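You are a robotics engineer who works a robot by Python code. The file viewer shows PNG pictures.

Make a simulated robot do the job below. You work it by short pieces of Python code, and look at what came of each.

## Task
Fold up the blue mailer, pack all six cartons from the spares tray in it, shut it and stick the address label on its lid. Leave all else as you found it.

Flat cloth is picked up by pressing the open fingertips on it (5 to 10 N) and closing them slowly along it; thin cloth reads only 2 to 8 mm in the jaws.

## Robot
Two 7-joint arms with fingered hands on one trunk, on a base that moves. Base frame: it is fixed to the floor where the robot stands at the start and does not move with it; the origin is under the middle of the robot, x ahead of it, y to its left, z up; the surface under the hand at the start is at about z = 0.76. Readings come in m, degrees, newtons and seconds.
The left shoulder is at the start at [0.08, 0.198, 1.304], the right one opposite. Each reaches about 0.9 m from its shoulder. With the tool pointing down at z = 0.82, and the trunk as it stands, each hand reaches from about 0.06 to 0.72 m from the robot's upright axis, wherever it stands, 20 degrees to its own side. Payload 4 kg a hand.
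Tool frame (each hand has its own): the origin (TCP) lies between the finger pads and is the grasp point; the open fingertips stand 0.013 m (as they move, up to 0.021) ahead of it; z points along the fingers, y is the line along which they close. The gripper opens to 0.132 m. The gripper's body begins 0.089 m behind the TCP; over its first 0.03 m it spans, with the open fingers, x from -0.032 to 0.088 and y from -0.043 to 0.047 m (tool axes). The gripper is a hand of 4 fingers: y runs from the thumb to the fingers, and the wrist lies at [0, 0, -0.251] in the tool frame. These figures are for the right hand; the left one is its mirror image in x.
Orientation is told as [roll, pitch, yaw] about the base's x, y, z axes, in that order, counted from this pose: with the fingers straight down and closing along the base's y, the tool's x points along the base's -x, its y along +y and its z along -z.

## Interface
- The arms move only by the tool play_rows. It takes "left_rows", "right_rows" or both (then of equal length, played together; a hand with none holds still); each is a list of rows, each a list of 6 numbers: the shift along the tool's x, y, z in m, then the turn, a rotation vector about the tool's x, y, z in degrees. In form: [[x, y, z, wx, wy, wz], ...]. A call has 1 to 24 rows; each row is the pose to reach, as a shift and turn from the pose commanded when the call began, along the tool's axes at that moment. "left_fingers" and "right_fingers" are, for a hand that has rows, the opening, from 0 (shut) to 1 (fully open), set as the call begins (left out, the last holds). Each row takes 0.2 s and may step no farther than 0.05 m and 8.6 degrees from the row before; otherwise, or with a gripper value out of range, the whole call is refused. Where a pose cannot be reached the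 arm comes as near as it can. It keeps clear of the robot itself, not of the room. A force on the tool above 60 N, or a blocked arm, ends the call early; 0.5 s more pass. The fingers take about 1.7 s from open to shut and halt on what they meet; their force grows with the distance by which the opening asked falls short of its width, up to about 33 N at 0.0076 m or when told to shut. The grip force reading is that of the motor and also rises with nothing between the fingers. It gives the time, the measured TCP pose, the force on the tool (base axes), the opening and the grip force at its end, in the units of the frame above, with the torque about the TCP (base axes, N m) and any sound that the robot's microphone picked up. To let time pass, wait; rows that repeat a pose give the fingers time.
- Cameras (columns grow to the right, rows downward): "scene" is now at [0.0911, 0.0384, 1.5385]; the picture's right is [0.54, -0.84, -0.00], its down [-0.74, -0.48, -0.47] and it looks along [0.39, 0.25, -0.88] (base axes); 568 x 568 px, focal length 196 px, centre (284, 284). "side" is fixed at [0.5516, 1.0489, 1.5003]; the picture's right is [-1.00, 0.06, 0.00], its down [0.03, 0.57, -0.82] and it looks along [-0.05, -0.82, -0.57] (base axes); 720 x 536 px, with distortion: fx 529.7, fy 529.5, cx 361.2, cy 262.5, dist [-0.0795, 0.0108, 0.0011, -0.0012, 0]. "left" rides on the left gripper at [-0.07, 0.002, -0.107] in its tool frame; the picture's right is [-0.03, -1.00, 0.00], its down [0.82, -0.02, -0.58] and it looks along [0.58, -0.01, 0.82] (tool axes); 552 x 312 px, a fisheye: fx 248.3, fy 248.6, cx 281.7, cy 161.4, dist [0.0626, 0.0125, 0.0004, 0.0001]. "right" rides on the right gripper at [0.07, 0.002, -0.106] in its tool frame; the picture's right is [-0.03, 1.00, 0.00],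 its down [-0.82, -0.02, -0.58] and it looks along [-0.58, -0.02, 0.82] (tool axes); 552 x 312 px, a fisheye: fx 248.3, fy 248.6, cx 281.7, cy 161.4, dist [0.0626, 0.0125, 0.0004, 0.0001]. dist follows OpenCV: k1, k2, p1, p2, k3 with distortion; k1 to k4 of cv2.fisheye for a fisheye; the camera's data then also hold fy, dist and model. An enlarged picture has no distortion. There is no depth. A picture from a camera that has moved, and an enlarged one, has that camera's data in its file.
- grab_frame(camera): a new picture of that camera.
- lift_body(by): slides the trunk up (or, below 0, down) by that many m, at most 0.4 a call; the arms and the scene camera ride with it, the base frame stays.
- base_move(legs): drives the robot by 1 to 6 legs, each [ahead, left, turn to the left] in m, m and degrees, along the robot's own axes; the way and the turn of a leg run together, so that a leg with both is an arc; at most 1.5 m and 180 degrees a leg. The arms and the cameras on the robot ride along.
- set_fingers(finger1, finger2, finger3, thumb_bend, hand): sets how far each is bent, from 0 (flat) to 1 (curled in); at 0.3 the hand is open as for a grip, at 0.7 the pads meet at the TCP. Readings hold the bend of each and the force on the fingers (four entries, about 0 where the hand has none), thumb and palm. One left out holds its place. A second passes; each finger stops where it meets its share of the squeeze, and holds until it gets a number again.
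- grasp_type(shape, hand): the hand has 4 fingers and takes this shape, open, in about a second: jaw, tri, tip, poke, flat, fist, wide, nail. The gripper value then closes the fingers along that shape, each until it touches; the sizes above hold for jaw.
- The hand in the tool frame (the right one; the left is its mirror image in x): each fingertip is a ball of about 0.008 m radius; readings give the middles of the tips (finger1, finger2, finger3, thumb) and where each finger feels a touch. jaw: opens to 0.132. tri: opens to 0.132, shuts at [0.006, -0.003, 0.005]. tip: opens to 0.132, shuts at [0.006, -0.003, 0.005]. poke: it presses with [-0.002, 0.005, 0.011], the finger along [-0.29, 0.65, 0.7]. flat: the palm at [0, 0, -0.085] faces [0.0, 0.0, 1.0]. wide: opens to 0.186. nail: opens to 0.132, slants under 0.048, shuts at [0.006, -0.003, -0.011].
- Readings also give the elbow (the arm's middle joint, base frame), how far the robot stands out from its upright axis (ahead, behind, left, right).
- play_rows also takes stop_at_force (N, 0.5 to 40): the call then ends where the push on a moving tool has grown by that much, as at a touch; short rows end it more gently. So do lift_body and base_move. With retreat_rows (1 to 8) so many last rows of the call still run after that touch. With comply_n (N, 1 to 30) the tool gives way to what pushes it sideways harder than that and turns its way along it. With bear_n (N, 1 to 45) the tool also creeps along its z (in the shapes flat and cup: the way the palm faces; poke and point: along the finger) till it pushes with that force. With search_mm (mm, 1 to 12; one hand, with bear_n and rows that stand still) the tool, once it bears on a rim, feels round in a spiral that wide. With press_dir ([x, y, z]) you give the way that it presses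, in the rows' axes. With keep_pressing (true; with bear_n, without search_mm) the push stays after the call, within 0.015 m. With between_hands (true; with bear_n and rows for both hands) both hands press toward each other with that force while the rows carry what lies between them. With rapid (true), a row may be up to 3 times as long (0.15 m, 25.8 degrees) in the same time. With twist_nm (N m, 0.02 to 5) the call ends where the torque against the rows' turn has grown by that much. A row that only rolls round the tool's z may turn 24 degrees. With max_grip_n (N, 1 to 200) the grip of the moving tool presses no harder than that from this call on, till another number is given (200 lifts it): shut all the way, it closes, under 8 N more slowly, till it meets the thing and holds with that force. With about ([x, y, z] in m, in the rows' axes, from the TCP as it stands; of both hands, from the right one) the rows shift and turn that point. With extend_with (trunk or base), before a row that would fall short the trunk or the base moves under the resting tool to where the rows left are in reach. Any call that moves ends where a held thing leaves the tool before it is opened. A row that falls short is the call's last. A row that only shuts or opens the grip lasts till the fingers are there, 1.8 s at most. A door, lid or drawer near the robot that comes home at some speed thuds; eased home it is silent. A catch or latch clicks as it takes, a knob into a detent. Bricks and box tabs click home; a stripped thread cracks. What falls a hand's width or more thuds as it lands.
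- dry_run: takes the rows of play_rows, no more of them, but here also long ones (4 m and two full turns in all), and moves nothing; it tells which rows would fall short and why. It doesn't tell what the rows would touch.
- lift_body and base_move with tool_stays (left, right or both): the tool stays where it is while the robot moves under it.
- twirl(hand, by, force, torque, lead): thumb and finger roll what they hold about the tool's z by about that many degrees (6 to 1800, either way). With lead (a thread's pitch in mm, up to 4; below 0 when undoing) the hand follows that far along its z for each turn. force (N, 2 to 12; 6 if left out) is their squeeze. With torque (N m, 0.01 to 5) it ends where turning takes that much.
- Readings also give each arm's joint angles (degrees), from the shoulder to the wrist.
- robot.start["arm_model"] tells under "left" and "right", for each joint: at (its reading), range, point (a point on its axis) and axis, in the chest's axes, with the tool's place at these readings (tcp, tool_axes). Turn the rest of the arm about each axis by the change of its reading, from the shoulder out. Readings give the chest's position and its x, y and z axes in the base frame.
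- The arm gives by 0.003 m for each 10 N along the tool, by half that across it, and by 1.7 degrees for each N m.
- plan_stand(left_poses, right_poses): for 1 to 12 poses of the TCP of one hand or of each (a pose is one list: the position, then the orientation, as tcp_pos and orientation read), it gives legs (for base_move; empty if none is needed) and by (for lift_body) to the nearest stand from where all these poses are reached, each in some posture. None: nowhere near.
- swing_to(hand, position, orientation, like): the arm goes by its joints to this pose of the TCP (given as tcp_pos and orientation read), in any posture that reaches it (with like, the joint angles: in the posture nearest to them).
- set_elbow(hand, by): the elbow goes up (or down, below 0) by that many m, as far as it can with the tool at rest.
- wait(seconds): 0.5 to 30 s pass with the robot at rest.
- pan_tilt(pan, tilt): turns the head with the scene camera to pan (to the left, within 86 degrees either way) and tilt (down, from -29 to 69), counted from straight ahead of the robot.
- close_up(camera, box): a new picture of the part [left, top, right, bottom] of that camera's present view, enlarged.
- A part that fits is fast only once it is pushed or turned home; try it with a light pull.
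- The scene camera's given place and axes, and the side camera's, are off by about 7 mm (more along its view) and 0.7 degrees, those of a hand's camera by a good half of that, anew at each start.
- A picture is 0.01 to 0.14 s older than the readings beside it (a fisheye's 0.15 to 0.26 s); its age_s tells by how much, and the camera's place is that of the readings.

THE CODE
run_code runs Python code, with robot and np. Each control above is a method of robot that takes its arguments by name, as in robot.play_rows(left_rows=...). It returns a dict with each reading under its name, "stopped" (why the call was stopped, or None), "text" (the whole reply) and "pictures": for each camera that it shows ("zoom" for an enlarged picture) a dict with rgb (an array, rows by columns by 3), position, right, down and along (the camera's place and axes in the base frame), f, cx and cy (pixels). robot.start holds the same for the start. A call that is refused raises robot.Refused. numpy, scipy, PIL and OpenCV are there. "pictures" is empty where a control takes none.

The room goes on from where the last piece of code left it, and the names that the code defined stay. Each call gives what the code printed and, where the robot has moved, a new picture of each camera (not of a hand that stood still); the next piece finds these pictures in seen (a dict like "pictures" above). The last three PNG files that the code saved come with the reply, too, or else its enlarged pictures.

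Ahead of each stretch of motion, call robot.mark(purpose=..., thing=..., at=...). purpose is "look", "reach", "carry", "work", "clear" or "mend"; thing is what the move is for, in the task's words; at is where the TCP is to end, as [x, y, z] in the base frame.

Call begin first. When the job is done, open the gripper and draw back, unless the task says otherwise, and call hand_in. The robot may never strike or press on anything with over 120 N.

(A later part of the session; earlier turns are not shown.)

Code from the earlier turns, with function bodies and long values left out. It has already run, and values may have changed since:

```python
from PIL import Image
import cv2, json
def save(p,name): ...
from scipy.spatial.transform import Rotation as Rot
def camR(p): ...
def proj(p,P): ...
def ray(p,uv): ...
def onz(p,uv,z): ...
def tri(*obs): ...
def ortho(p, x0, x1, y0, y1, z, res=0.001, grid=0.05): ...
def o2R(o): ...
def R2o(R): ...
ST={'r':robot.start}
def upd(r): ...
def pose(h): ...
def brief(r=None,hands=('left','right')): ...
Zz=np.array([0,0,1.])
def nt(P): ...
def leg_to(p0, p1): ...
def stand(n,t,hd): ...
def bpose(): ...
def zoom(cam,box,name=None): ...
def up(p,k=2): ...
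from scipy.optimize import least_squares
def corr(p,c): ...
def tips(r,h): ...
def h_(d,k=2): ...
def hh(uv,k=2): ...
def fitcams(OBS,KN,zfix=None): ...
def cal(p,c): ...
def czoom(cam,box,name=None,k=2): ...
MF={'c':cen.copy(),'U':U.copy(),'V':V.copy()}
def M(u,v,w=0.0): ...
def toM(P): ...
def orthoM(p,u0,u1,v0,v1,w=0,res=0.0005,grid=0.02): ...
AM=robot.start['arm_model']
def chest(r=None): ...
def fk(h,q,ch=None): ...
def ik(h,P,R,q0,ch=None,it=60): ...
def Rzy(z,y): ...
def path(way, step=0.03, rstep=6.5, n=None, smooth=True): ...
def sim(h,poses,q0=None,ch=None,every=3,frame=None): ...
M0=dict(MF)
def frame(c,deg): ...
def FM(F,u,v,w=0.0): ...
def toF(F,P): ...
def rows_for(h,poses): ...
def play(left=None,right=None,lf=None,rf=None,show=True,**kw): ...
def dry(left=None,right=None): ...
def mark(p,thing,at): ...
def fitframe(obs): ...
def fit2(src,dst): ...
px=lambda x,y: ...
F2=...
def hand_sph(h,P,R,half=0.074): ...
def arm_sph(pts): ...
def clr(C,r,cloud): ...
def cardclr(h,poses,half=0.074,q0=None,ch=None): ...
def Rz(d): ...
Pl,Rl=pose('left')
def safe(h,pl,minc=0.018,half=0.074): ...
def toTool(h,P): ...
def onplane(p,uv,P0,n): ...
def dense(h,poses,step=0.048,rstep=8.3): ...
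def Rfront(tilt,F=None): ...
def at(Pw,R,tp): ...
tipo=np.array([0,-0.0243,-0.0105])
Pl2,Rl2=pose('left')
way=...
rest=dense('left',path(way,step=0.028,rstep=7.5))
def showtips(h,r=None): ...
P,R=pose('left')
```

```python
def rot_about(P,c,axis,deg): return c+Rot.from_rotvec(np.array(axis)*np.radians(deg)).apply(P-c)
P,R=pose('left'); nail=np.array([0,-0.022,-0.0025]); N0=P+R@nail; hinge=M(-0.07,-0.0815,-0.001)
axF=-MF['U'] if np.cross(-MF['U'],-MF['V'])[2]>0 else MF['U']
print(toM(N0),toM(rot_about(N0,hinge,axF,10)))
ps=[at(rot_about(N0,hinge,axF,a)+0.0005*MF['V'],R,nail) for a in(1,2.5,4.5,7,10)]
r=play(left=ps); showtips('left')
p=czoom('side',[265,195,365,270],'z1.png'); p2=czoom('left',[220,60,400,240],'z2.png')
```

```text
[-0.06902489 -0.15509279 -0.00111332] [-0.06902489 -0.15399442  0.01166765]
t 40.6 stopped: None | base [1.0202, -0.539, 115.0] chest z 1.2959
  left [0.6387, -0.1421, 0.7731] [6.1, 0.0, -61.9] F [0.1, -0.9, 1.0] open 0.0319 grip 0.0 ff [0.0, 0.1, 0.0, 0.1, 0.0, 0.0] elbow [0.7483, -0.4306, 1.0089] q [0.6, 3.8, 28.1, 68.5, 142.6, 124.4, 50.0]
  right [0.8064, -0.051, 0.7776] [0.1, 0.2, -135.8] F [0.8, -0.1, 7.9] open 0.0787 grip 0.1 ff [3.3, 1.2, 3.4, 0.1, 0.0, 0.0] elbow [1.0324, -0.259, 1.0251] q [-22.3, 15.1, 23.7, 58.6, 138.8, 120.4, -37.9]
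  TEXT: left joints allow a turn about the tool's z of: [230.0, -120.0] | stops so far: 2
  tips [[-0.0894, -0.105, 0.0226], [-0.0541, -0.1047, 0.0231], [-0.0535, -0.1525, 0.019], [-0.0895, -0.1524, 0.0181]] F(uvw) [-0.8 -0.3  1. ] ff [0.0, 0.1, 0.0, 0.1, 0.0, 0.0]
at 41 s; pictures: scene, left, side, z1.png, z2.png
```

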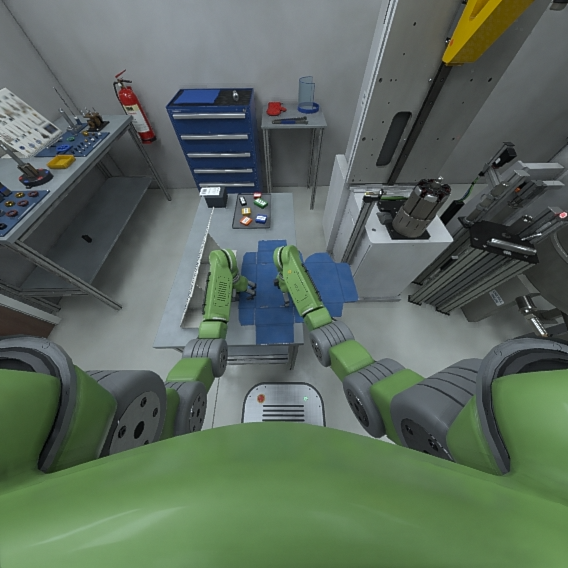

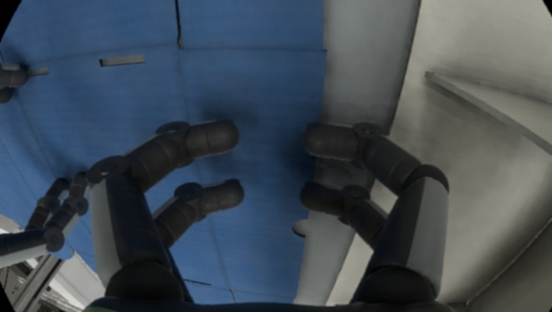

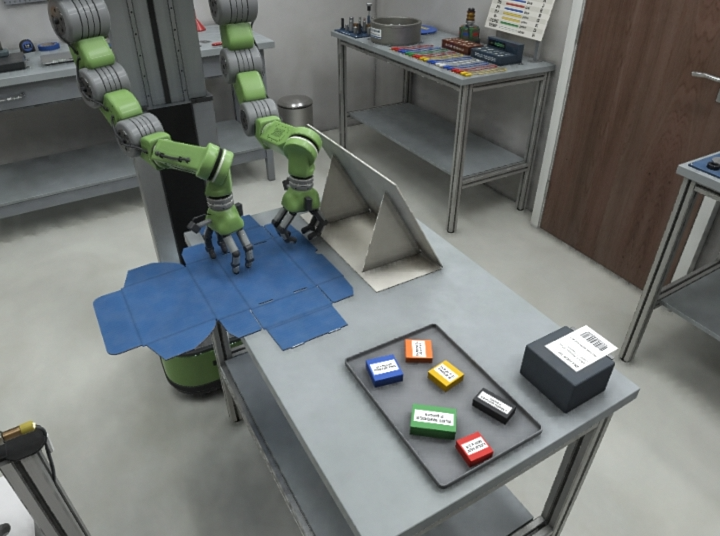

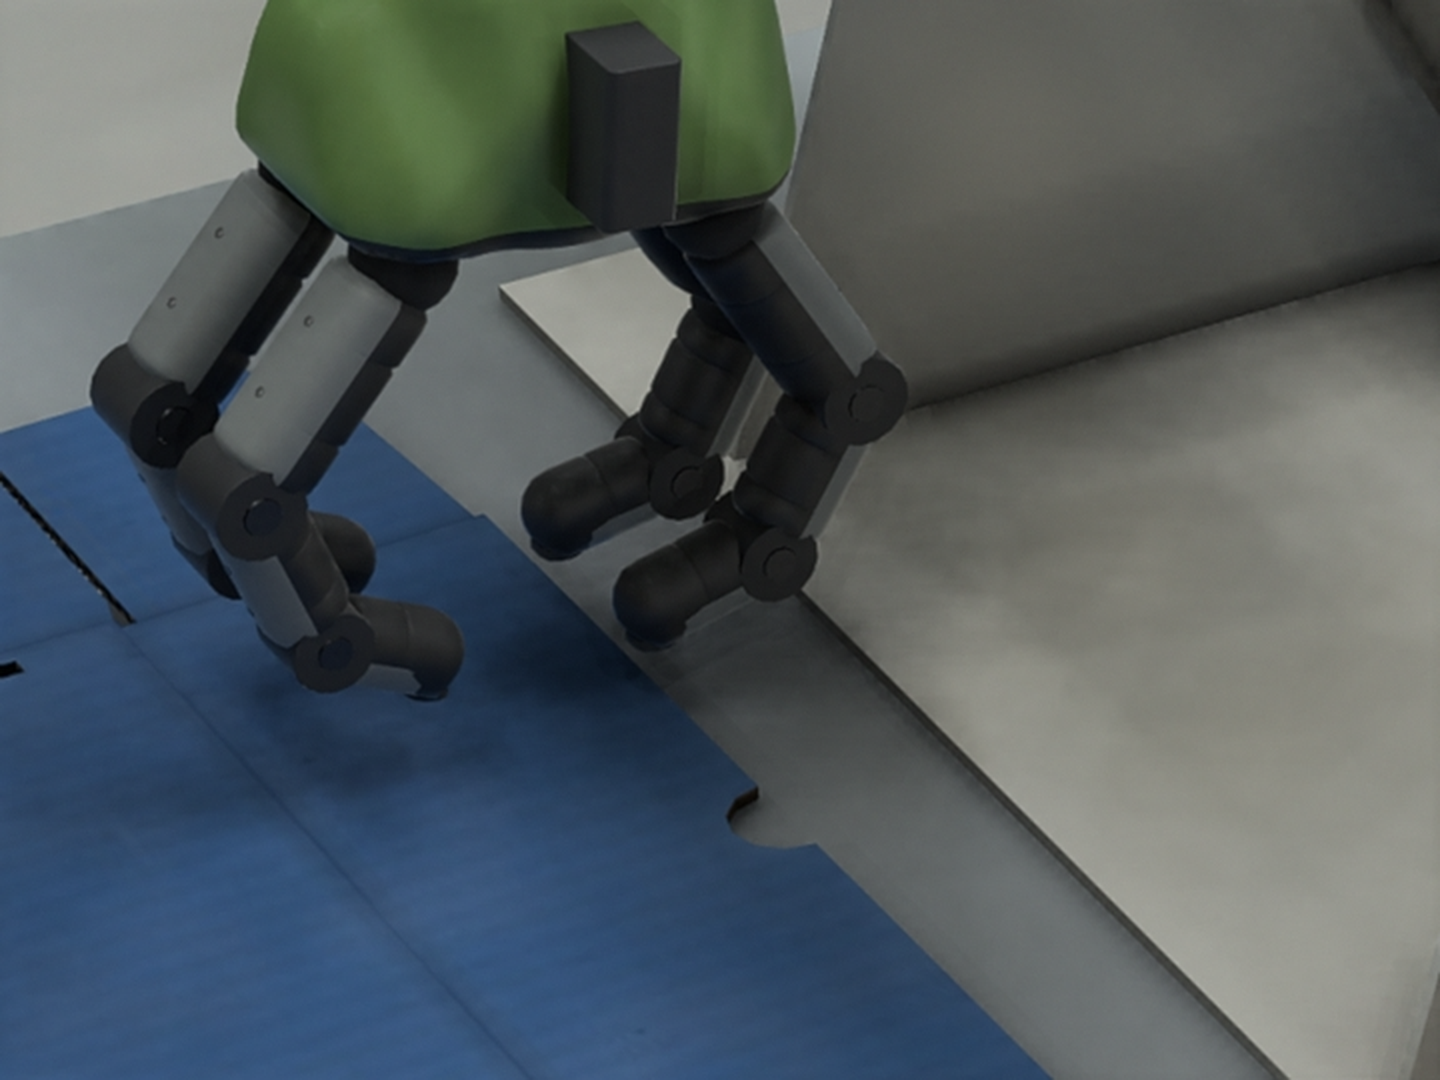

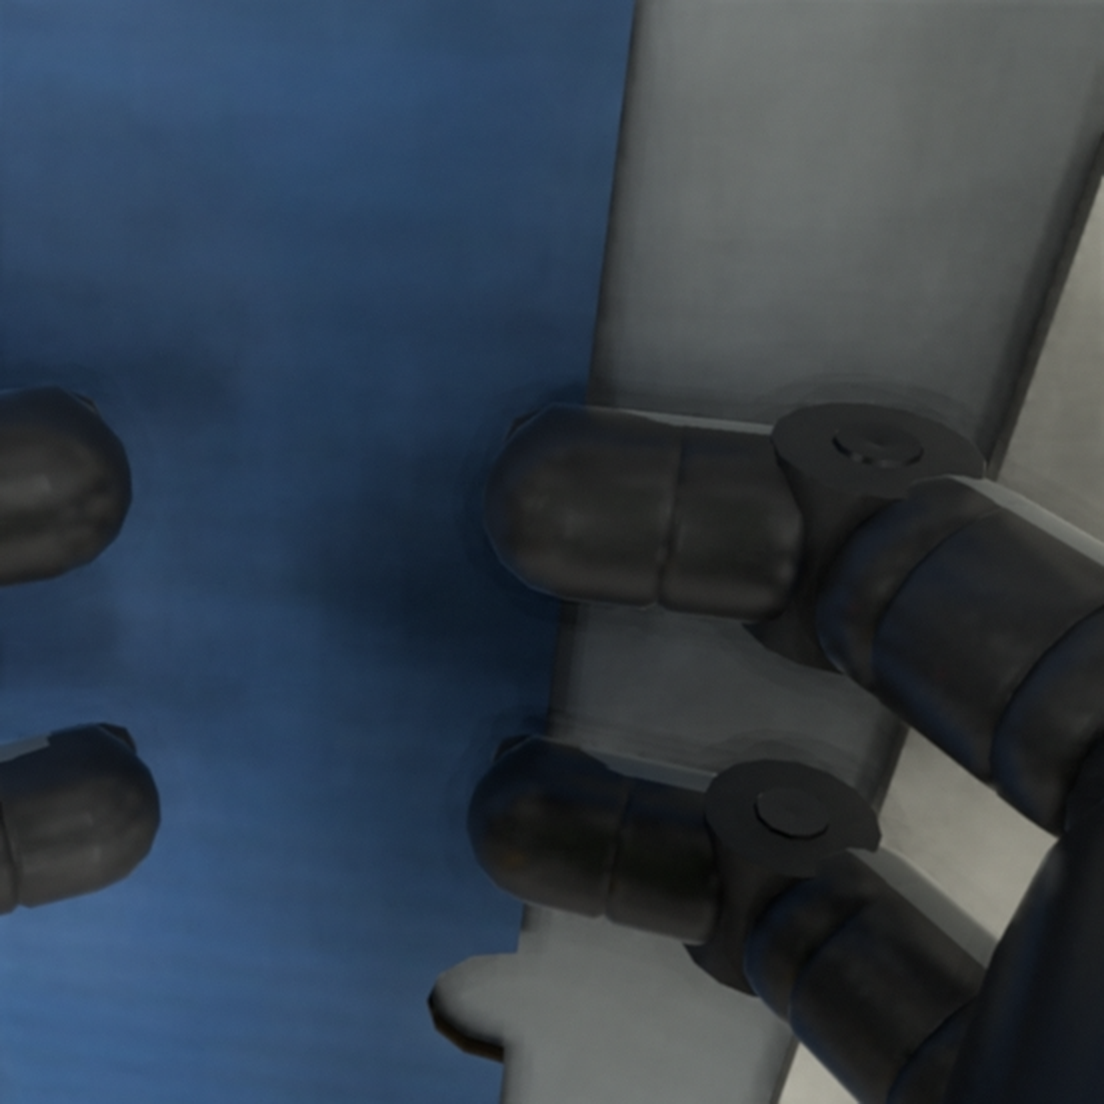

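```python
pz=czoom('right',[300,60,520,280],'z1.png')
MF.update(M0); zs2=czoom('side',[70,190,390,390]); Image.fromarray(orthoM(zs2,-0.40,0.32,-0.24,0.46,res=0.0007)).save('z2.png'); MF.update(F2)
showtips('right'); print(ST['r']['right_fingertips'])
pr0=cal(robot.grab_frame(camera='right')['pictures']['right'],'right'); Image.fromarray(orthoM(pr0,-0.22,0.16,-0.16,0.2,res=0.0004)).save('z3.png')
```

```text
tips [[-0.111, 0.0928, 0.0098], [-0.1221, 0.0583, 0.0086], [-0.0292, 0.0317, 0.0094], [-0.0209, 0.0668, 0.0092]] F(uvw) [-0.5  0.7  7.9] ff [3.3, 1.2, 3.4, 0.1, 0.0, 0.0]
  touch [[0.0182, 0.048, 0.0139], [-0.0191, 0.05, 0.0141], [-0.0185, -0.0497, 0.014], None]
[[0.0182, 0.0468, 0.0044], [-0.018, 0.048, 0.0055], [-0.0181, -0.0486, 0.0046], [0.0179, -0.0469, 0.0049]]
at 41 s; pictures: z1.png, z2.png, z3.png
```

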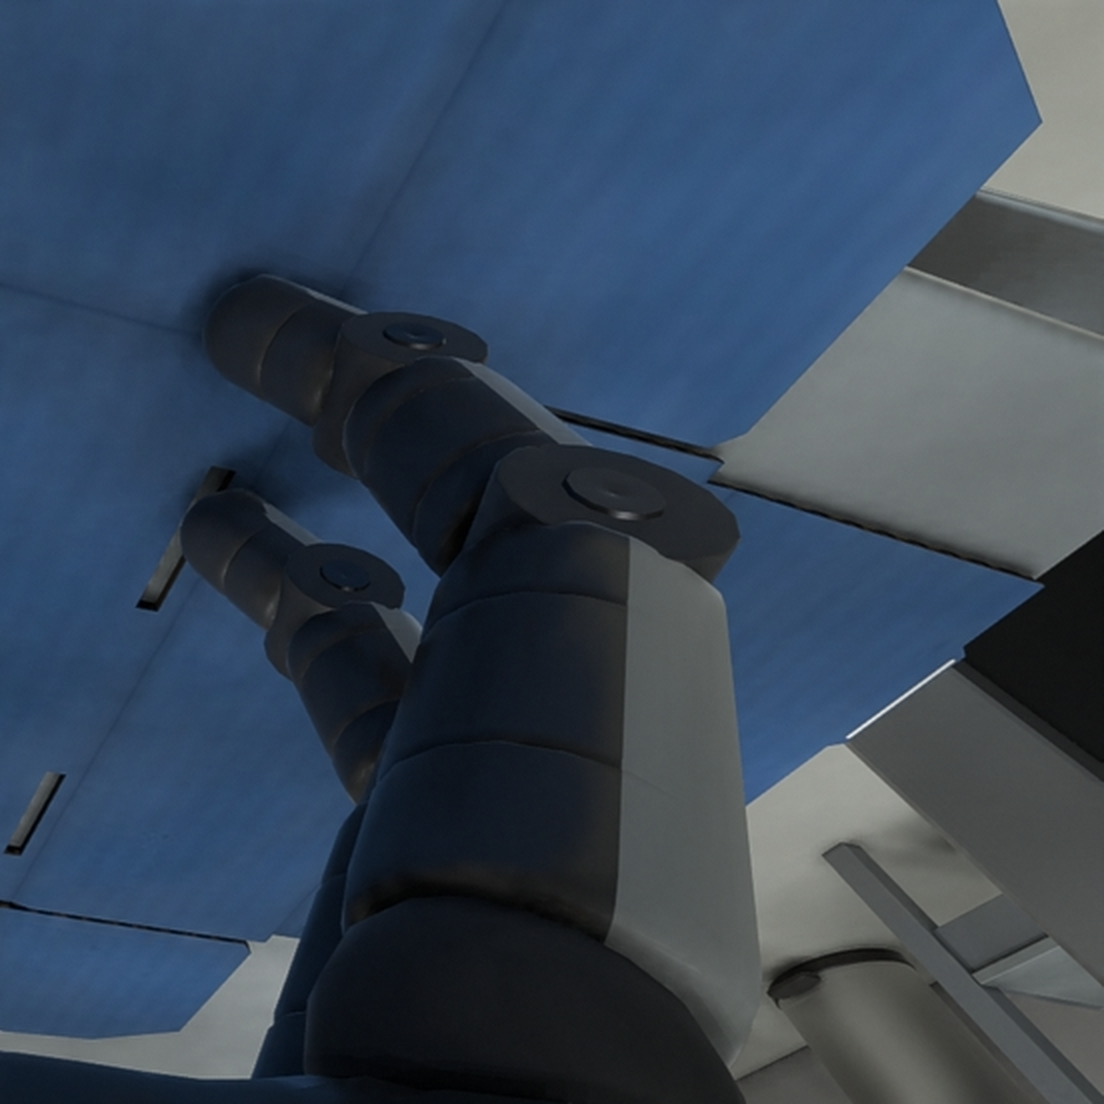

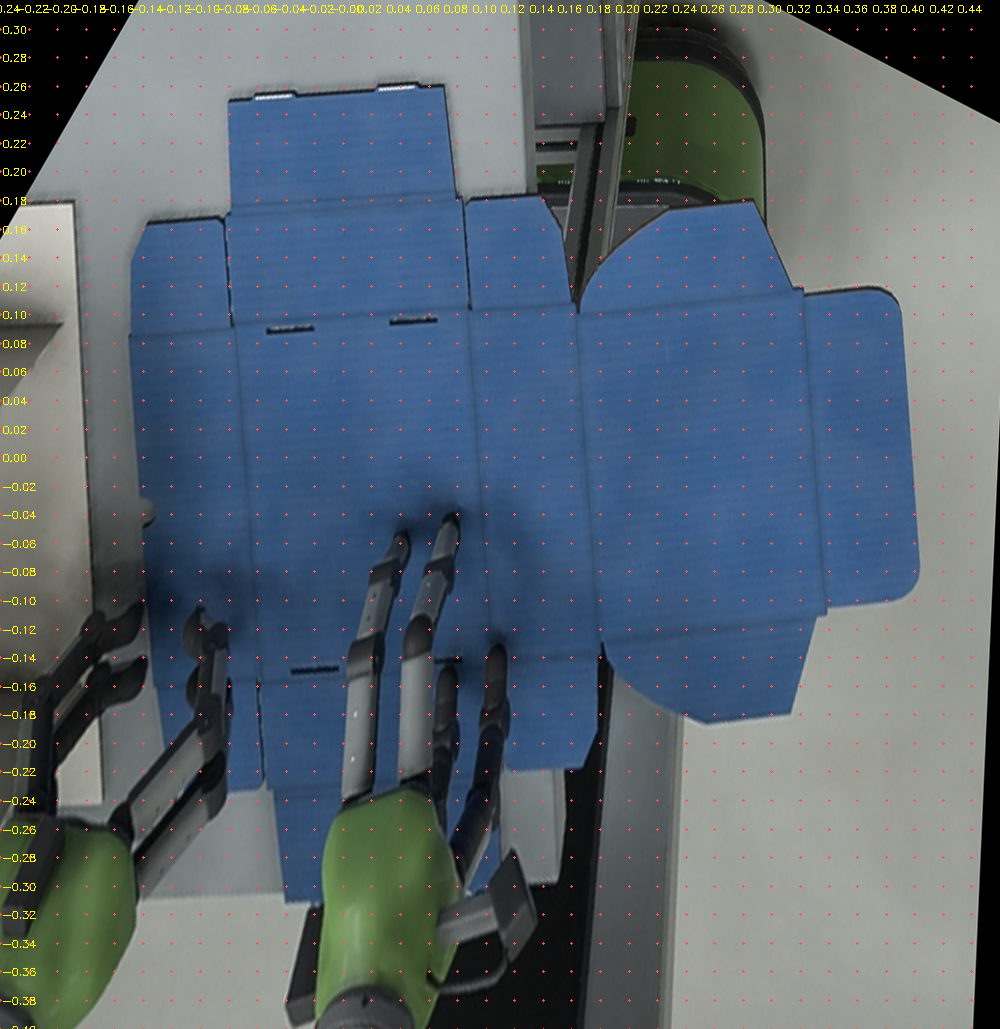

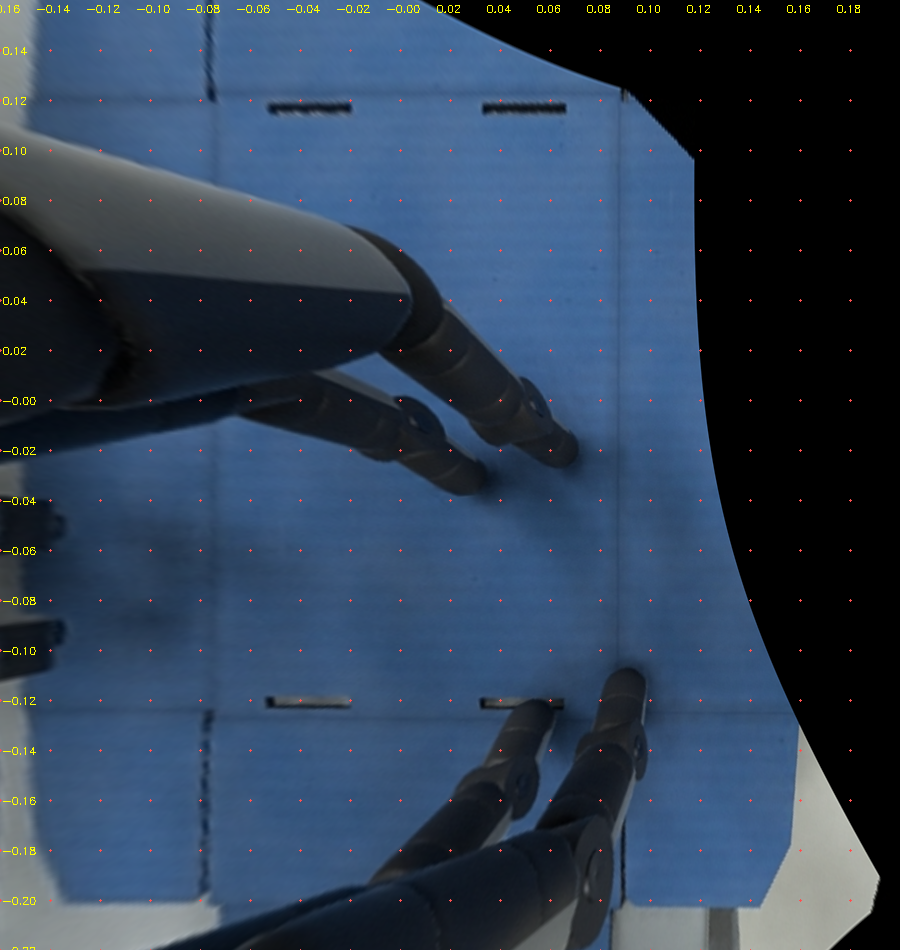

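```python
F3=frame(FM(F2,-0.002,0.0063),118.3); MF.update(F3)
F4=frame(FM(M0,-0.18,0.04),134.1)
def t0(P): return toF(M0,P)
def chest_at(x,y,hd,z):
    a=np.radians(hd); return np.array([x+0.003*np.cos(a),y+0.003*np.sin(a),z]),Rz(hd)
bx,by,bh=bpose(); Bn=np.array([bx,by,0])-0.16*M0['U']-0.10*M0['V']
chn=chest_at(Bn[0],Bn[1],115,1.296)
def Rlid(F,th):  # hand along +u, camera at the lid's free side, lid raised by th
    a=np.radians(th); x=np.cos(a)*F['V']+np.sin(a)*Zz; z=F['U']; return np.stack([x,np.cross(z,x),z],1)
def Plid(F,th,r=0.1685,u=-0.108):
    a=np.radians(th); return FM(F,u,0.0815+r*np.cos(a),-0.0015+r*np.sin(a))
def multi_ik(h,P,R,ch,n=40,seed=0):
    rng=np.random.default_rng(seed); lim=np.array(AM[h]['range']); out=[]
    for _ in range(n):
        q0=np.r_[0,rng.uniform(-20,50),rng.uniform(0,60),rng.uniform(20,110),rng.uniform(-150,150,3)]
        q,e=ik(h,P,R,q0,ch,it=80)
        if e<1e-3 and not any(np.abs(q[4:]-o[4:]).max()<35 for o in out): out.append(q)
    return out
pre=(Plid(F3,0)-0.13*F3['U']+[0,0,0.0],Rlid(F3,0))
sols=multi_ik('right',*pre,chn,n=25)
for q in sols: print(np.round(q))
```

```text
[ 34.   8. -26.  75. 141. -56.  58.]
[  34.    5.  -21.   73.  -69.   56. -152.]
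at 41 s; pictures: none, as the robot has not moved
```

```python
def lerpF(A,B,s):
    a=np.degrees(np.arctan2(A['U'][1],A['U'][0])); b=np.degrees(np.arctan2(B['U'][1],B['U'][0])); return frame(A['c']*(1-s)+B['c']*s,a+s*((b-a+180)%360-180))
def Rdive(F,dive,sy=1):
    a=np.radians(dive); return Rzy(np.cos(a)*F['U']-np.sin(a)*Zz,sy*F['V'])
for flip in(0,1):
  Fl=np.diag([-1.,-1,1]) if flip else np.eye(3)
  seq=[(pre[0],pre[1]@Fl)]+[(Plid(lerpF(F3,F4,s),0),Rlid(lerpF(F3,F4,s),0)@Fl) for s in(0,.5,1)]+[(Plid(F4,t),Rlid(F4,t)@Fl) for t in(30,60,90,110)]
  sy=-1 if flip else 1
  seq+=[(FM(F4,-0.22,0.06,0.16),Rdive(F4,10,sy)),(FM(F4,-0.2,0,0.08),Rdive(F4,45,sy)),(FM(F4,0,0.0,0.03),Rdive(F4,90,sy))]
  for q in multi_ik('right',*seq[0],chn,n=14):
    print('flip',flip,np.round(q)); qq=q
    for a,b in zip(seq[:-1],seq[1:]):
        o=sim('right',path([a,b],step=0.02,rstep=5),q0=qq,ch=chn,every=0); qq=o[-1][0]
        print('    ',np.round(qq).astype(int),'err %.3f'%max(x[1] for x in o),'elbow',np.round(t0(o[-1][2][3]),2))
```

```text
flip 0 [ 34.   8. -26.  75. 141. -56.  58.]
     [ 21  31 -21  36 161 -56  39] err 0.000 elbow [-0.55  0.22  0.23]
     [ 32  30 -23  43 143 -66  57] err 0.000 elbow [-0.58  0.24  0.22]
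     [ 42  32 -23  40 134 -81  67] err 0.000 elbow [-0.59  0.27  0.23]
     [ 40  14 -24  84 118 -70  62] err 0.000 elbow [-0.66  0.2   0.2 ]
     [ 33   0 -20 107 108 -61  43] err 0.000 elbow [-0.72  0.16  0.19]
     [ 19 -11 -19 120 102 -45  11] err 0.000 elbow [-0.78  0.14  0.2 ]
     [  6 -16 -19 121 105 -29 -21] err 0.000 elbow [-0.81  0.16  0.21]
     [ 42 -26 -21 137  99 -72  25] err 0.000 elbow [-0.83  0.06  0.24]
     [  1 -21 -19 143  36 -72  87] err 0.000 elbow [-0.84  0.17  0.22]
     [ -13   47  -21   71   40 -119  124] err 0.000 elbow [-0.48  0.11  0.28]
flip 0 [  34.    5.  -21.   73.  -69.   56. -152.]
     [  21   30  -18   36  -49   55 -170] err 0.000 elbow [-0.56  0.22  0.23]
     [  32   27  -19   42  -73   66 -159] err 0.000 elbow [-0.58  0.24  0.22]
     [  42   29  -19   39  -93   81 -158] err 0.000 elbow [-0.59  0.26  0.23]
     [  40    9  -15   81 -101   70 -157] err 0.000 elbow [-0.66  0.2   0.2 ]
     [  33   -4  -11  103 -105   61 -170] err 0.000 elbow [-0.72  0.16  0.19]
     [  15  -12  -17  125 -116   39 -172] err 0.030 elbow [-0.78  0.15  0.2 ]
     [  -4  -18  -17  127 -126   16 -172] err 0.039 elbow [-0.81  0.18  0.21]
     [  27  -29  -17  141 -129   55 -172] err 0.039 elbow [-0.86  0.09  0.24]
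     [  13  -21  -26  142 -164   65 -151] err 0.040 elbow [-0.85  0.14  0.23]
     [  -4   76  -26    2 -164   55 -140] err 0.198 elbow [-0.39  0.14  0.41]
flip 1 [ 34.  -7.   4.  60. -69.  56.  27.]
     [ 21  24  -6  30 -49  55  10] err 0.000 elbow [-0.56  0.22  0.23]
     [ 32  20  -4  34 -73  66  21] err 0.000 elbow [-0.58  0.24  0.22]
     [ 42  22  -5  32 -93  81  22] err 0.000 elbow [-0.59  0.26  0.23]
     [  40   -3   10   67 -100   71   22] err 0.000 elbow [-0.66  0.2   0.2 ]
     [  33  -17   15   88 -103   61    8] err 0.000 elbow [-0.72  0.16  0.2 ]
     [  19  -28   14  102 -100   45  -14] err 0.000 elbow [-0.78  0.14  0.21]
     [  6 -30   9 106 -88  29 -38] err 0.000 elbow [-0.81  0.16  0.22]
     [  42  -46   17  117 -120   72  -17] err 0.000 elbow [-0.83  0.06  0.25]
     [   9  -66   58   96 -164   56   34] err 0.023 elbow [-0.84  0.15  0.29]
     [  -1    8   58    2 -164   64   38] err 0.178 elbow [-0.51  0.16  0.33]
flip 1 [  34.  -17.   30.   38.  146.  -60. -127.]
     [  21   21    5   18  163  -59 -142] err 0.000 elbow [-0.54  0.23  0.24]
     [  32   16   12   18  146  -69 -127] err 0.000 elbow [-0.57  0.25  0.24]
     [  42   19   10   15  136  -83 -116] err 0.000 elbow [-0.57  0.28  0.24]
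     [  40  -15   44   37  124  -73 -128] err 0.000 elbow [-0.65  0.21  0.24]
     [  33  -35   54   58  117  -62 -149] err 0.000 elbow [-0.71  0.16  0.25]
     [  20  -30   18   99  104  -45 -172] err 0.000 elbow [-0.78  0.14  0.22]
     [   3  -16  -18  127   76  -26 -172] err 0.031 elbow [-0.81  0.17  0.21]
     [  42  -31  -12  132   99  -72 -154] err 0.025 elbow [-0.83  0.06  0.24]
     [  1 -27  -7 137  36 -72 -93] err 0.000 elbow [-0.84  0.17  0.22]
     [ -13   40   -7   64   40 -119  -56] err 0.000 elbow [-0.48  0.11  0.28]
at 41 s; pictures: none, as the robot has not moved
```

```python
Pl,Rl=pose('left'); Pr,Rr=pose('right')
Rlh=Rzy(-Zz,Rz(8)@MF['V'])
pl=path([(Pl,Rl),(Pl+[0,0,0.03]+0.03*M0['V'],Rz(2)@Rfront(3)),(FM(M0,-0.06,-0.01,0.08),Rlh)],n=8)
pr=path([(Pr,Rr),(Pr+[0,0,0.05]+0.02*M0['V'],Rr),(FM(M0,-0.07,0.22,0.17),Rz(-25)@Rr)],n=8)
Bn=np.array([bx,by,0])-0.19*M0['U']-0.06*M0['V']
mark('clear','blue mailer',pr[-1][0])
r=play(left=pl,right=pr,lf=0.6)
mark('reach','blue mailer lid',Plid(F3,0))
upd(robot.base_move(legs=[leg_to(bpose(),(Bn[0],Bn[1],115))])); brief()
q0=np.array(ST['r']['right_joint angles'])
pre=(Plid(F3,0)-0.125*F3['U']+[0,0,0.05],Rlid(F3,0))
q1,e=ik('right',*pre,[30,5,-10,70,141,-56,58]); print(np.round(q1),e)
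for s in np.linspace(0,1,9):
    P,R,pts,_=fk('right',q0*(1-s)+q1*s); print(np.round(t0(P),3),np.round(t0(pts[5]),3))
print('left',np.round(t0(pose('left')[0]),3))
```

```text
t 43.7 stopped: None | base [1.0201, -0.5391, 115.0] chest z 1.2998
  left [0.7141, -0.0572, 0.8455] [-0.2, 0.2, -53.5] F [0.3, 0.2, 0.0] open 0.0798 grip 0.1 ff [0.1, 0.1, 0.0, 0.0, 0.0, 0.0] elbow [0.7705, -0.3565, 1.041] q [-14.7, 18.0, 25.6, 63.4, 129.0, 135.6, 65.3]
  right [0.9291, 0.0255, 0.9252] [0.3, 0.0, -160.6] F [-0.4, -1.1, -0.2] open 0.0788 grip 0.0 ff [0.1, 0.1, 0.0, 0.1, 0.0, 0.1] elbow [1.0754, -0.2295, 1.0867] q [-5.1, 2.9, 59.1, 52.6, 115.8, 152.7, -53.2]
  TEXT: left joints allow a turn about the tool's z of: [250.0, -110.0] | right joints allow a turn about the tool's z of: [230.0, -140.0] | stops so far: 2
t 46.0 stopped: None | base [1.0445, -0.7356, 115.3] chest z 1.2998
  left [0.738, -0.2573, 0.8449] [0.0, 0.4, -53.4] F [-0.2, -0.8, 0.8] open 0.0798 grip 0.2 ff [0.0, 0.0, 0.0, 0.1, 0.1, 0.1] elbow [0.7926, -0.5554, 1.0407] q [-14.7, 18.0, 25.6, 63.3, 129.0, 135.7, 65.2]
  right [0.9525, -0.177, 0.926] [0.2, 0.0, -160.5] F [0.1, 0.7, 0.5] open 0.0788 grip 0.0 ff [0.0, 0.0, 0.0, 0.0, 0.0, 0.0] elbow [1.0972, -0.4282, 1.0874] q [-5.1, 3.0, 59.1, 52.5, 115.8, 152.7, -53.2]
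[ 22.  -4.  -9.  81. 139. -38.  56.] 2.620648897456942e-05
[-0.266  0.158  0.165] [-0.266  0.158  0.416]
[-0.241  0.248  0.118] [-0.268  0.186  0.36 ]
[-0.215  0.321  0.086] [-0.279  0.213  0.304]
[-0.191  0.372  0.067] [-0.298  0.238  0.251]
[-0.173  0.397  0.054] [-0.325  0.261  0.201]
[-0.166  0.397  0.047] [-0.359  0.279  0.156]
[-0.172  0.375  0.044] [-0.399  0.292  0.114]
[-0.197  0.335  0.045] [-0.443  0.299  0.079]
[-0.24   0.282  0.049] [-0.49   0.3    0.049]
left [-0.25  -0.07   0.081]
at 46 s; pictures: scene, right, left, side
```

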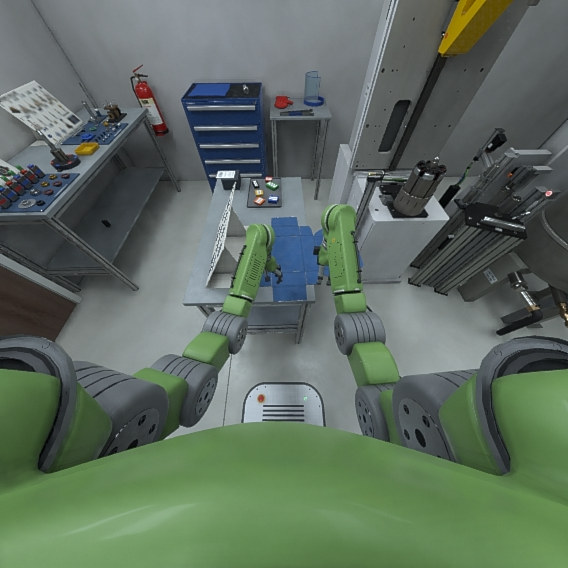

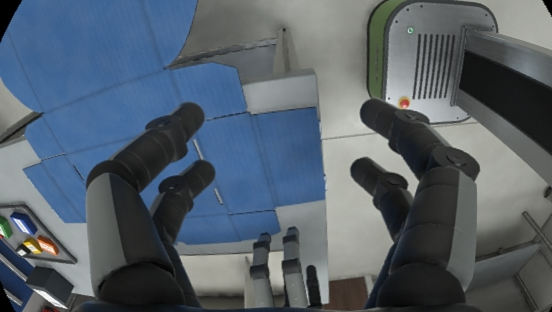

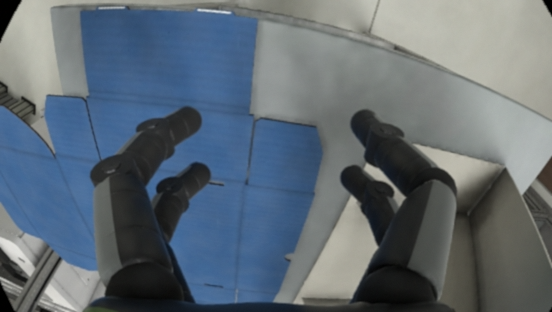

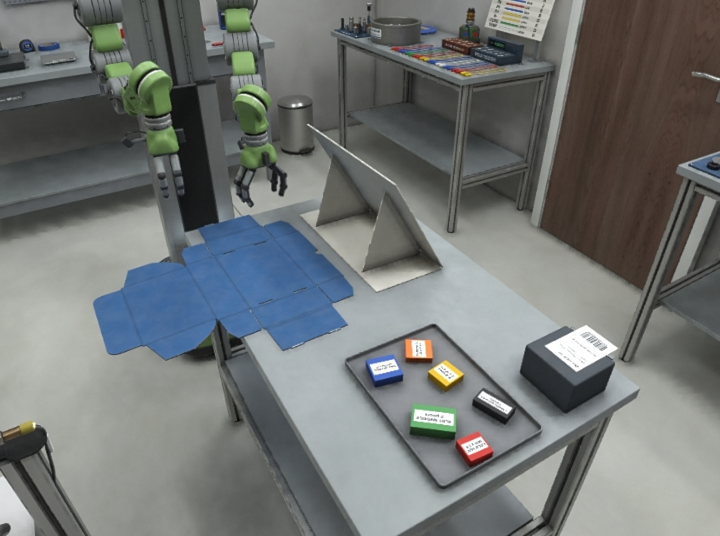

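```python
pre=(Plid(F3,0)-0.125*F3['U']+[0,0,0.09],Rlid(F3,0))
q1,e=ik('right',*pre,[25,5,-5,80,141,-45,58]); print(np.round(q1),e)
r=upd(robot.swing_to(hand='right',position=[float(x) for x in pre[0]],orientation=[float(x) for x in R2o(pre[1])],like=[float(x) for x in q1])); brief()
p=czoom('side',[70,170,290,370],'z1.png')
```

```text
[ 22.  -9.  -5.  90. 126. -33.  68.] 1.3891760213967138e-05
t 50.0 stopped: None | base [1.0445, -0.7355, 115.3] chest z 1.2911
  left [0.7377, -0.2569, 0.8445] [-0.1, 0.4, -53.4] F [0.1, -0.6, -0.5] open 0.0798 grip 0.1 ff [0.0, 0.1, 0.1, 0.0, 0.0, 0.0] elbow [0.7926, -0.5554, 1.0407] q [-14.6, 16.1, 31.4, 59.5, 128.9, 135.7, 65.2]
  right [1.0556, -0.1035, 0.8503] [-89.9, -0.2, -151.9] F [0.3, 0.2, 0.0] open 0.0788 grip 0.0 ff [0.1, 0.0, 0.0, 0.0, 0.0, 0.0] elbow [1.1914, -0.6153, 0.9655] q [22.0, -21.6, 19.2, 77.4, 127.6, -33.4, 66.2]
at 50 s; pictures: scene, right, side, z1.png
```

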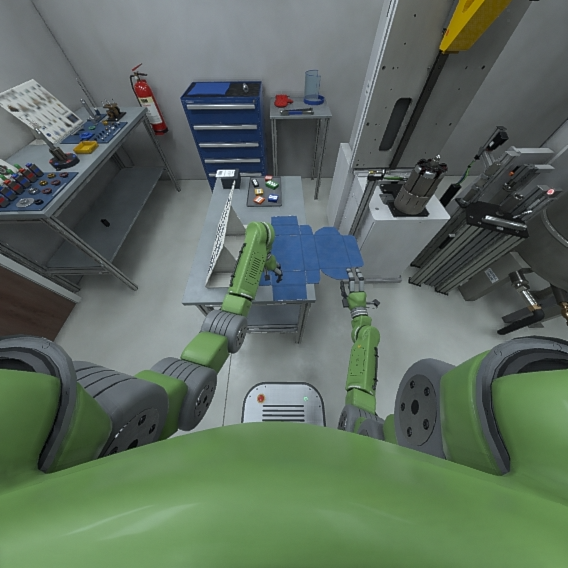

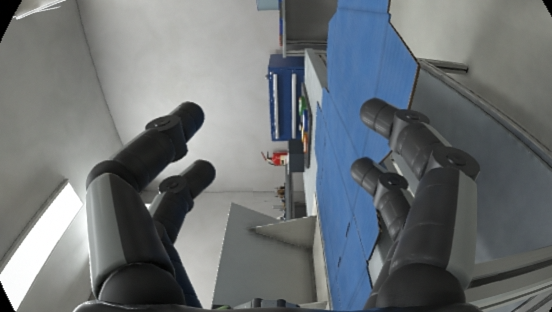

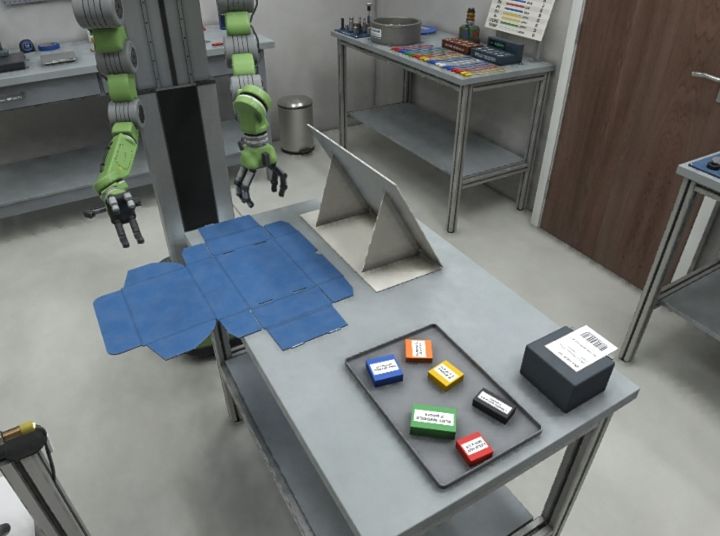

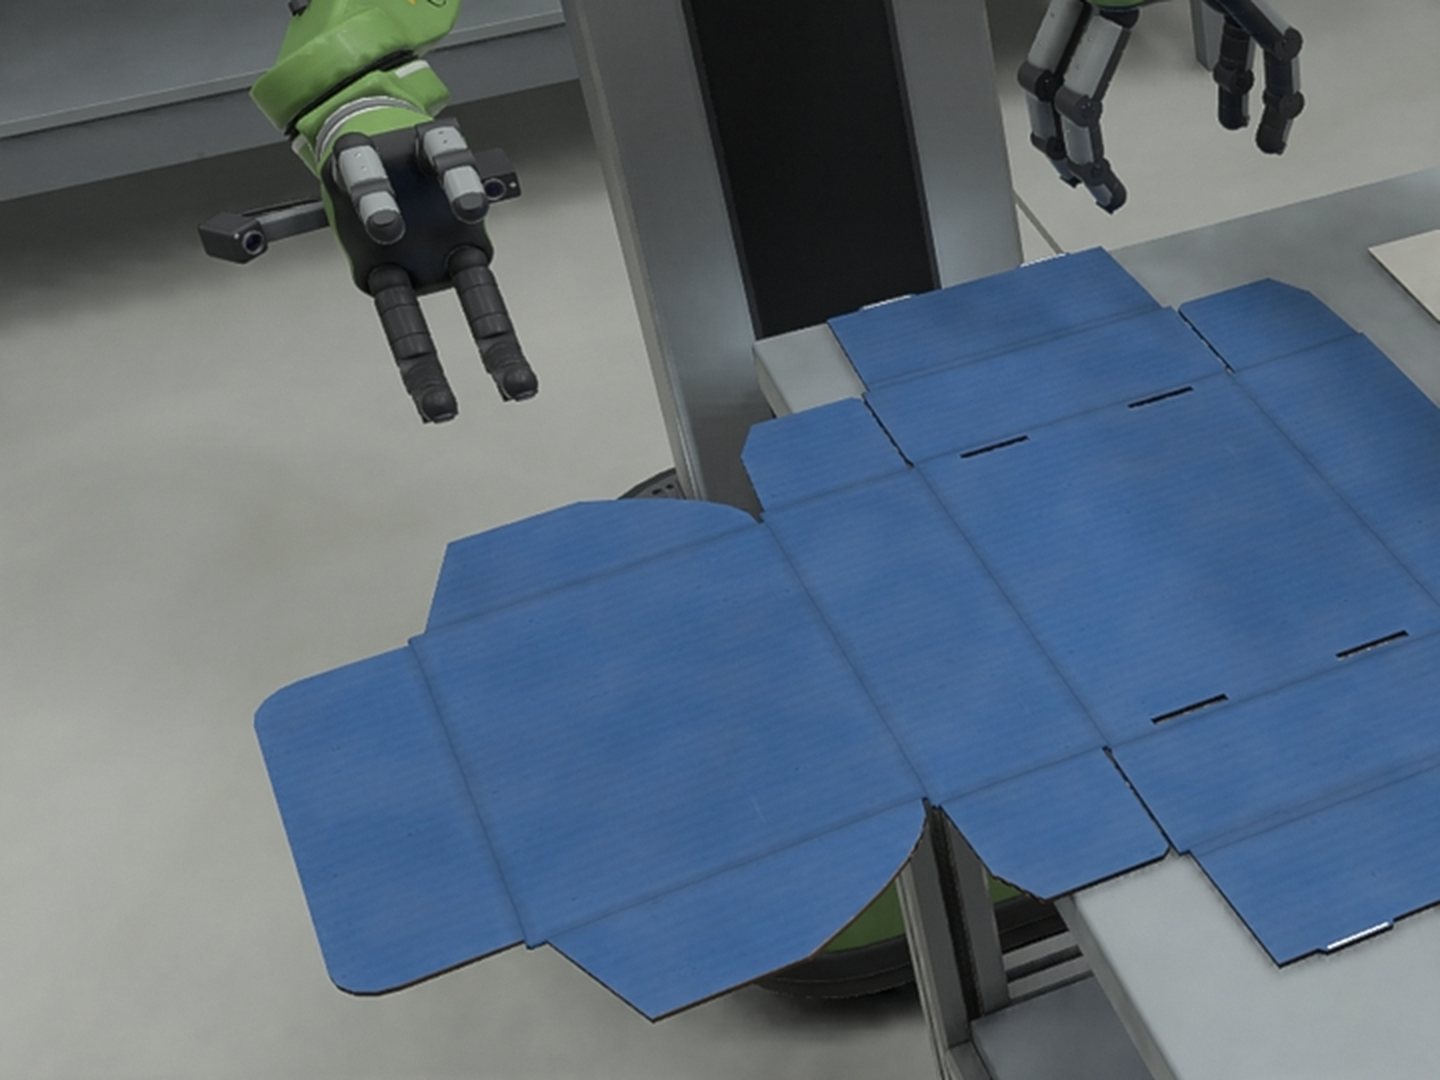

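```python
def Tr(axis,pt,deg):
    R=Rot.from_rotvec(np.array(axis,float)*np.radians(deg)).as_matrix(); T=np.eye(4); T[:3,:3]=R; T[:3,3]=np.array(pt)-R@np.array(pt); return T
HW=-0.0014
def boxT(a):
    g=lambda k:a.get(k,0.0); T={'base':np.eye(4)}
    # coordinates (u,v,w); a positive angle lifts the outer panel
    T['front']=Tr([-1,0,0],[0,-0.0815,HW],g('front')); T['back']=Tr([1,0,0],[0,0.0815,HW],g('back'))
    T['lid']=T['back']@Tr([1,0,0],[0,0.157,HW],g('lid')); T['tuck']=T['lid']@Tr([1,0,0],[0,0.317,HW],g('tuck'))
    for s,n in((1,'L'),(-1,'R')):
        ax=[0,-s,0]
        T['eF'+n]=T['front']@Tr(ax,[s*0.122,0,HW],g('eF'+n)); T['eB'+n]=T['back']@Tr(ax,[s*0.122,0,HW],g('eB'+n))
        T['d'+n]=T['lid']@Tr(ax,[s*0.114,0,HW],g('d'+n))
        T['A'+n]=Tr(ax,[s*0.125,0,HW],g('A'+n)); T['B'+n]=T['A'+n]@Tr(ax,[s*0.201,0,HW],g('B'+n)); T['C'+n]=T['B'+n]@Tr(ax,[s*0.207,0,HW],g('C'+n))
    return T
rect=lambda u0,u1,v0,v1:[(u0,v0),(u1,v0),(u1,v1),(u0,v1)]
PAN={'base':rect(-.125,.125,-.0815,.0815),'front':rect(-.123,.123,-.157,-.0815),'back':rect(-.123,.123,.0815,.157),'lid':rect(-.115,.115,.157,.317),
 'tuck':[(-.11,.317),(-.11,.365),(-.104,.379),(-.09,.385),(.09,.385),(.104,.379),(.11,.365),(.11,.317)]}
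for s,n in((1,'L'),(-1,'R')):
    e=[(.122,.085),(.196,.085),(.2,.089),(.2,.139),(.175,.151),(.122,.1545)]
    PAN['eB'+n]=[(s*u,v) for u,v in e]; PAN['eF'+n]=[(s*u,-v) for u,v in e]
    PAN['d'+n]=[(s*u,v) for u,v in[(.114,.159),(.128,.163),(.143,.172),(.16,.192),(.181,.228),(.181,.287),(.114,.310)]]
    PAN['A'+n]=rect(s*.125,s*.201,-.083,.083); PAN['B'+n]=rect(s*.201,s*.207,-.079,.079); PAN['C'+n]=[(s*.207,-.079),(s*.2806,-.0757),(s*.2806,.0757),(s*.207,.079)]
def bp(F,T,name,uv,w=0.0):
    x=T[name]@np.array([uv[0],uv[1],w,1.]); return FM(F,*x[:3])
def overlay(p,F,a,name,k=2,only=None):
    im=np.ascontiguousarray(np.array(up(p,k))); T=boxT(a)
    for n,poly in PAN.items():
        if only and n not in only: continue
        pts=[]
        for A,B in zip(poly,poly[1:]+poly[:1]):
            for s in np.linspace(0,1,6)[:-1]: pts.append(bp(F,T,n,np.array(A)*(1-s)+np.array(B)*s,HW))
        pts=np.array(pts)
        if ((pts-p['position'])@p['along']).min()<0.02 and p.get('model')!='fisheye': continue
        uv=(proj(p,pts)+.5)*k-.5
        cv2.polylines(im,[np.round(uv*8).astype(np.int32)],True,(255,230,0),1,cv2.LINE_AA,3)
    Image.fromarray(im).save(name)
def hdg(F): return np.degrees(np.arctan2(F['U'][1],F['U'][0]))
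def fitbox(obs,F,a,free,pose_free=True,k=2):
    # obs: (picture,(x,y) in the k-times picture,panel,(u,v)[,w])
    def un(x):
        b=dict(a); b.update(dict(zip(free,x[3:]))); return (frame([x[0],x[1],0.7635],x[2]) if pose_free else F),b
    x0=np.r_[F['c'][:2],hdg(F),[a.get(f,0.) for f in free]]
    def res(x):
        G,b=un(x); T=boxT(b); r=[]
        for o in obs:
            P=bp(G,T,o[2],o[3],o[4] if len(o)>4 else HW); sc=np.linalg.norm(P-o[0]['position'])/o[0]['f']*1000
            r+=list((proj(o[0],P)[0]-np.array(hh(o[1],k)))*sc)
        return np.r_[r,(x-x0)*np.r_[10,10,.02,[.003]*len(free)]]
    s=least_squares(res,x0); G,b=un(s.x)
    print('centre(M0)',np.round(t0(G['c'])[:2],4),'hdg %.1f'%hdg(G),{f:round(b[f],1) for f in free},'res mm',np.round(np.linalg.norm(s.fun[:2*len(obs)].reshape(-1,2),axis=1),1))
    return G,b
pc=czoom('scene',[260,205,370,315],'z2.png')
obs=[(p,(448,543),'dR',(-.181,.287),0),(p,(578,503),'dR',(-.181,.228),0),(p,(653,1018),'dL',(.181,.287),0),(p,(812,955),'dL',(.181,.228),0),(p,(409,638),'lid',(-.115,.317),0),(p,(528,946),'lid',(.115,.317),0),
(p,(994,446),'base',(-.1192,.0431),0),(p,(1161,396),'base',(-.1192,-.0431),0),(p,(1190,707),'base',(.1192,.0431),0),(p,(1372,643),'base',(.1192,-.0431),0),(p,(1280,963),'CL',(.2806,.0757),0),(p,(828,320),'CR',(-.2806,.0757),0),(p,(1101,247),'CR',(-.2806,-.0757),0)]
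BF,BA=fitbox(obs,F3,{},['lid'])
overlay(p,BF,BA,'z1.png'); overlay(pc,BF,BA,'z2.png')
```

```text
centre(M0) [-0.0268  0.0137] hdg 118.3 {'lid': np.float64(-1.9)} res mm [0.3 1.  0.4 1.9 0.2 0.6 0.9 0.3 0.7 0.7 0.8 0.2 1. ]
at 50 s; pictures: z1.png, z2.png
```

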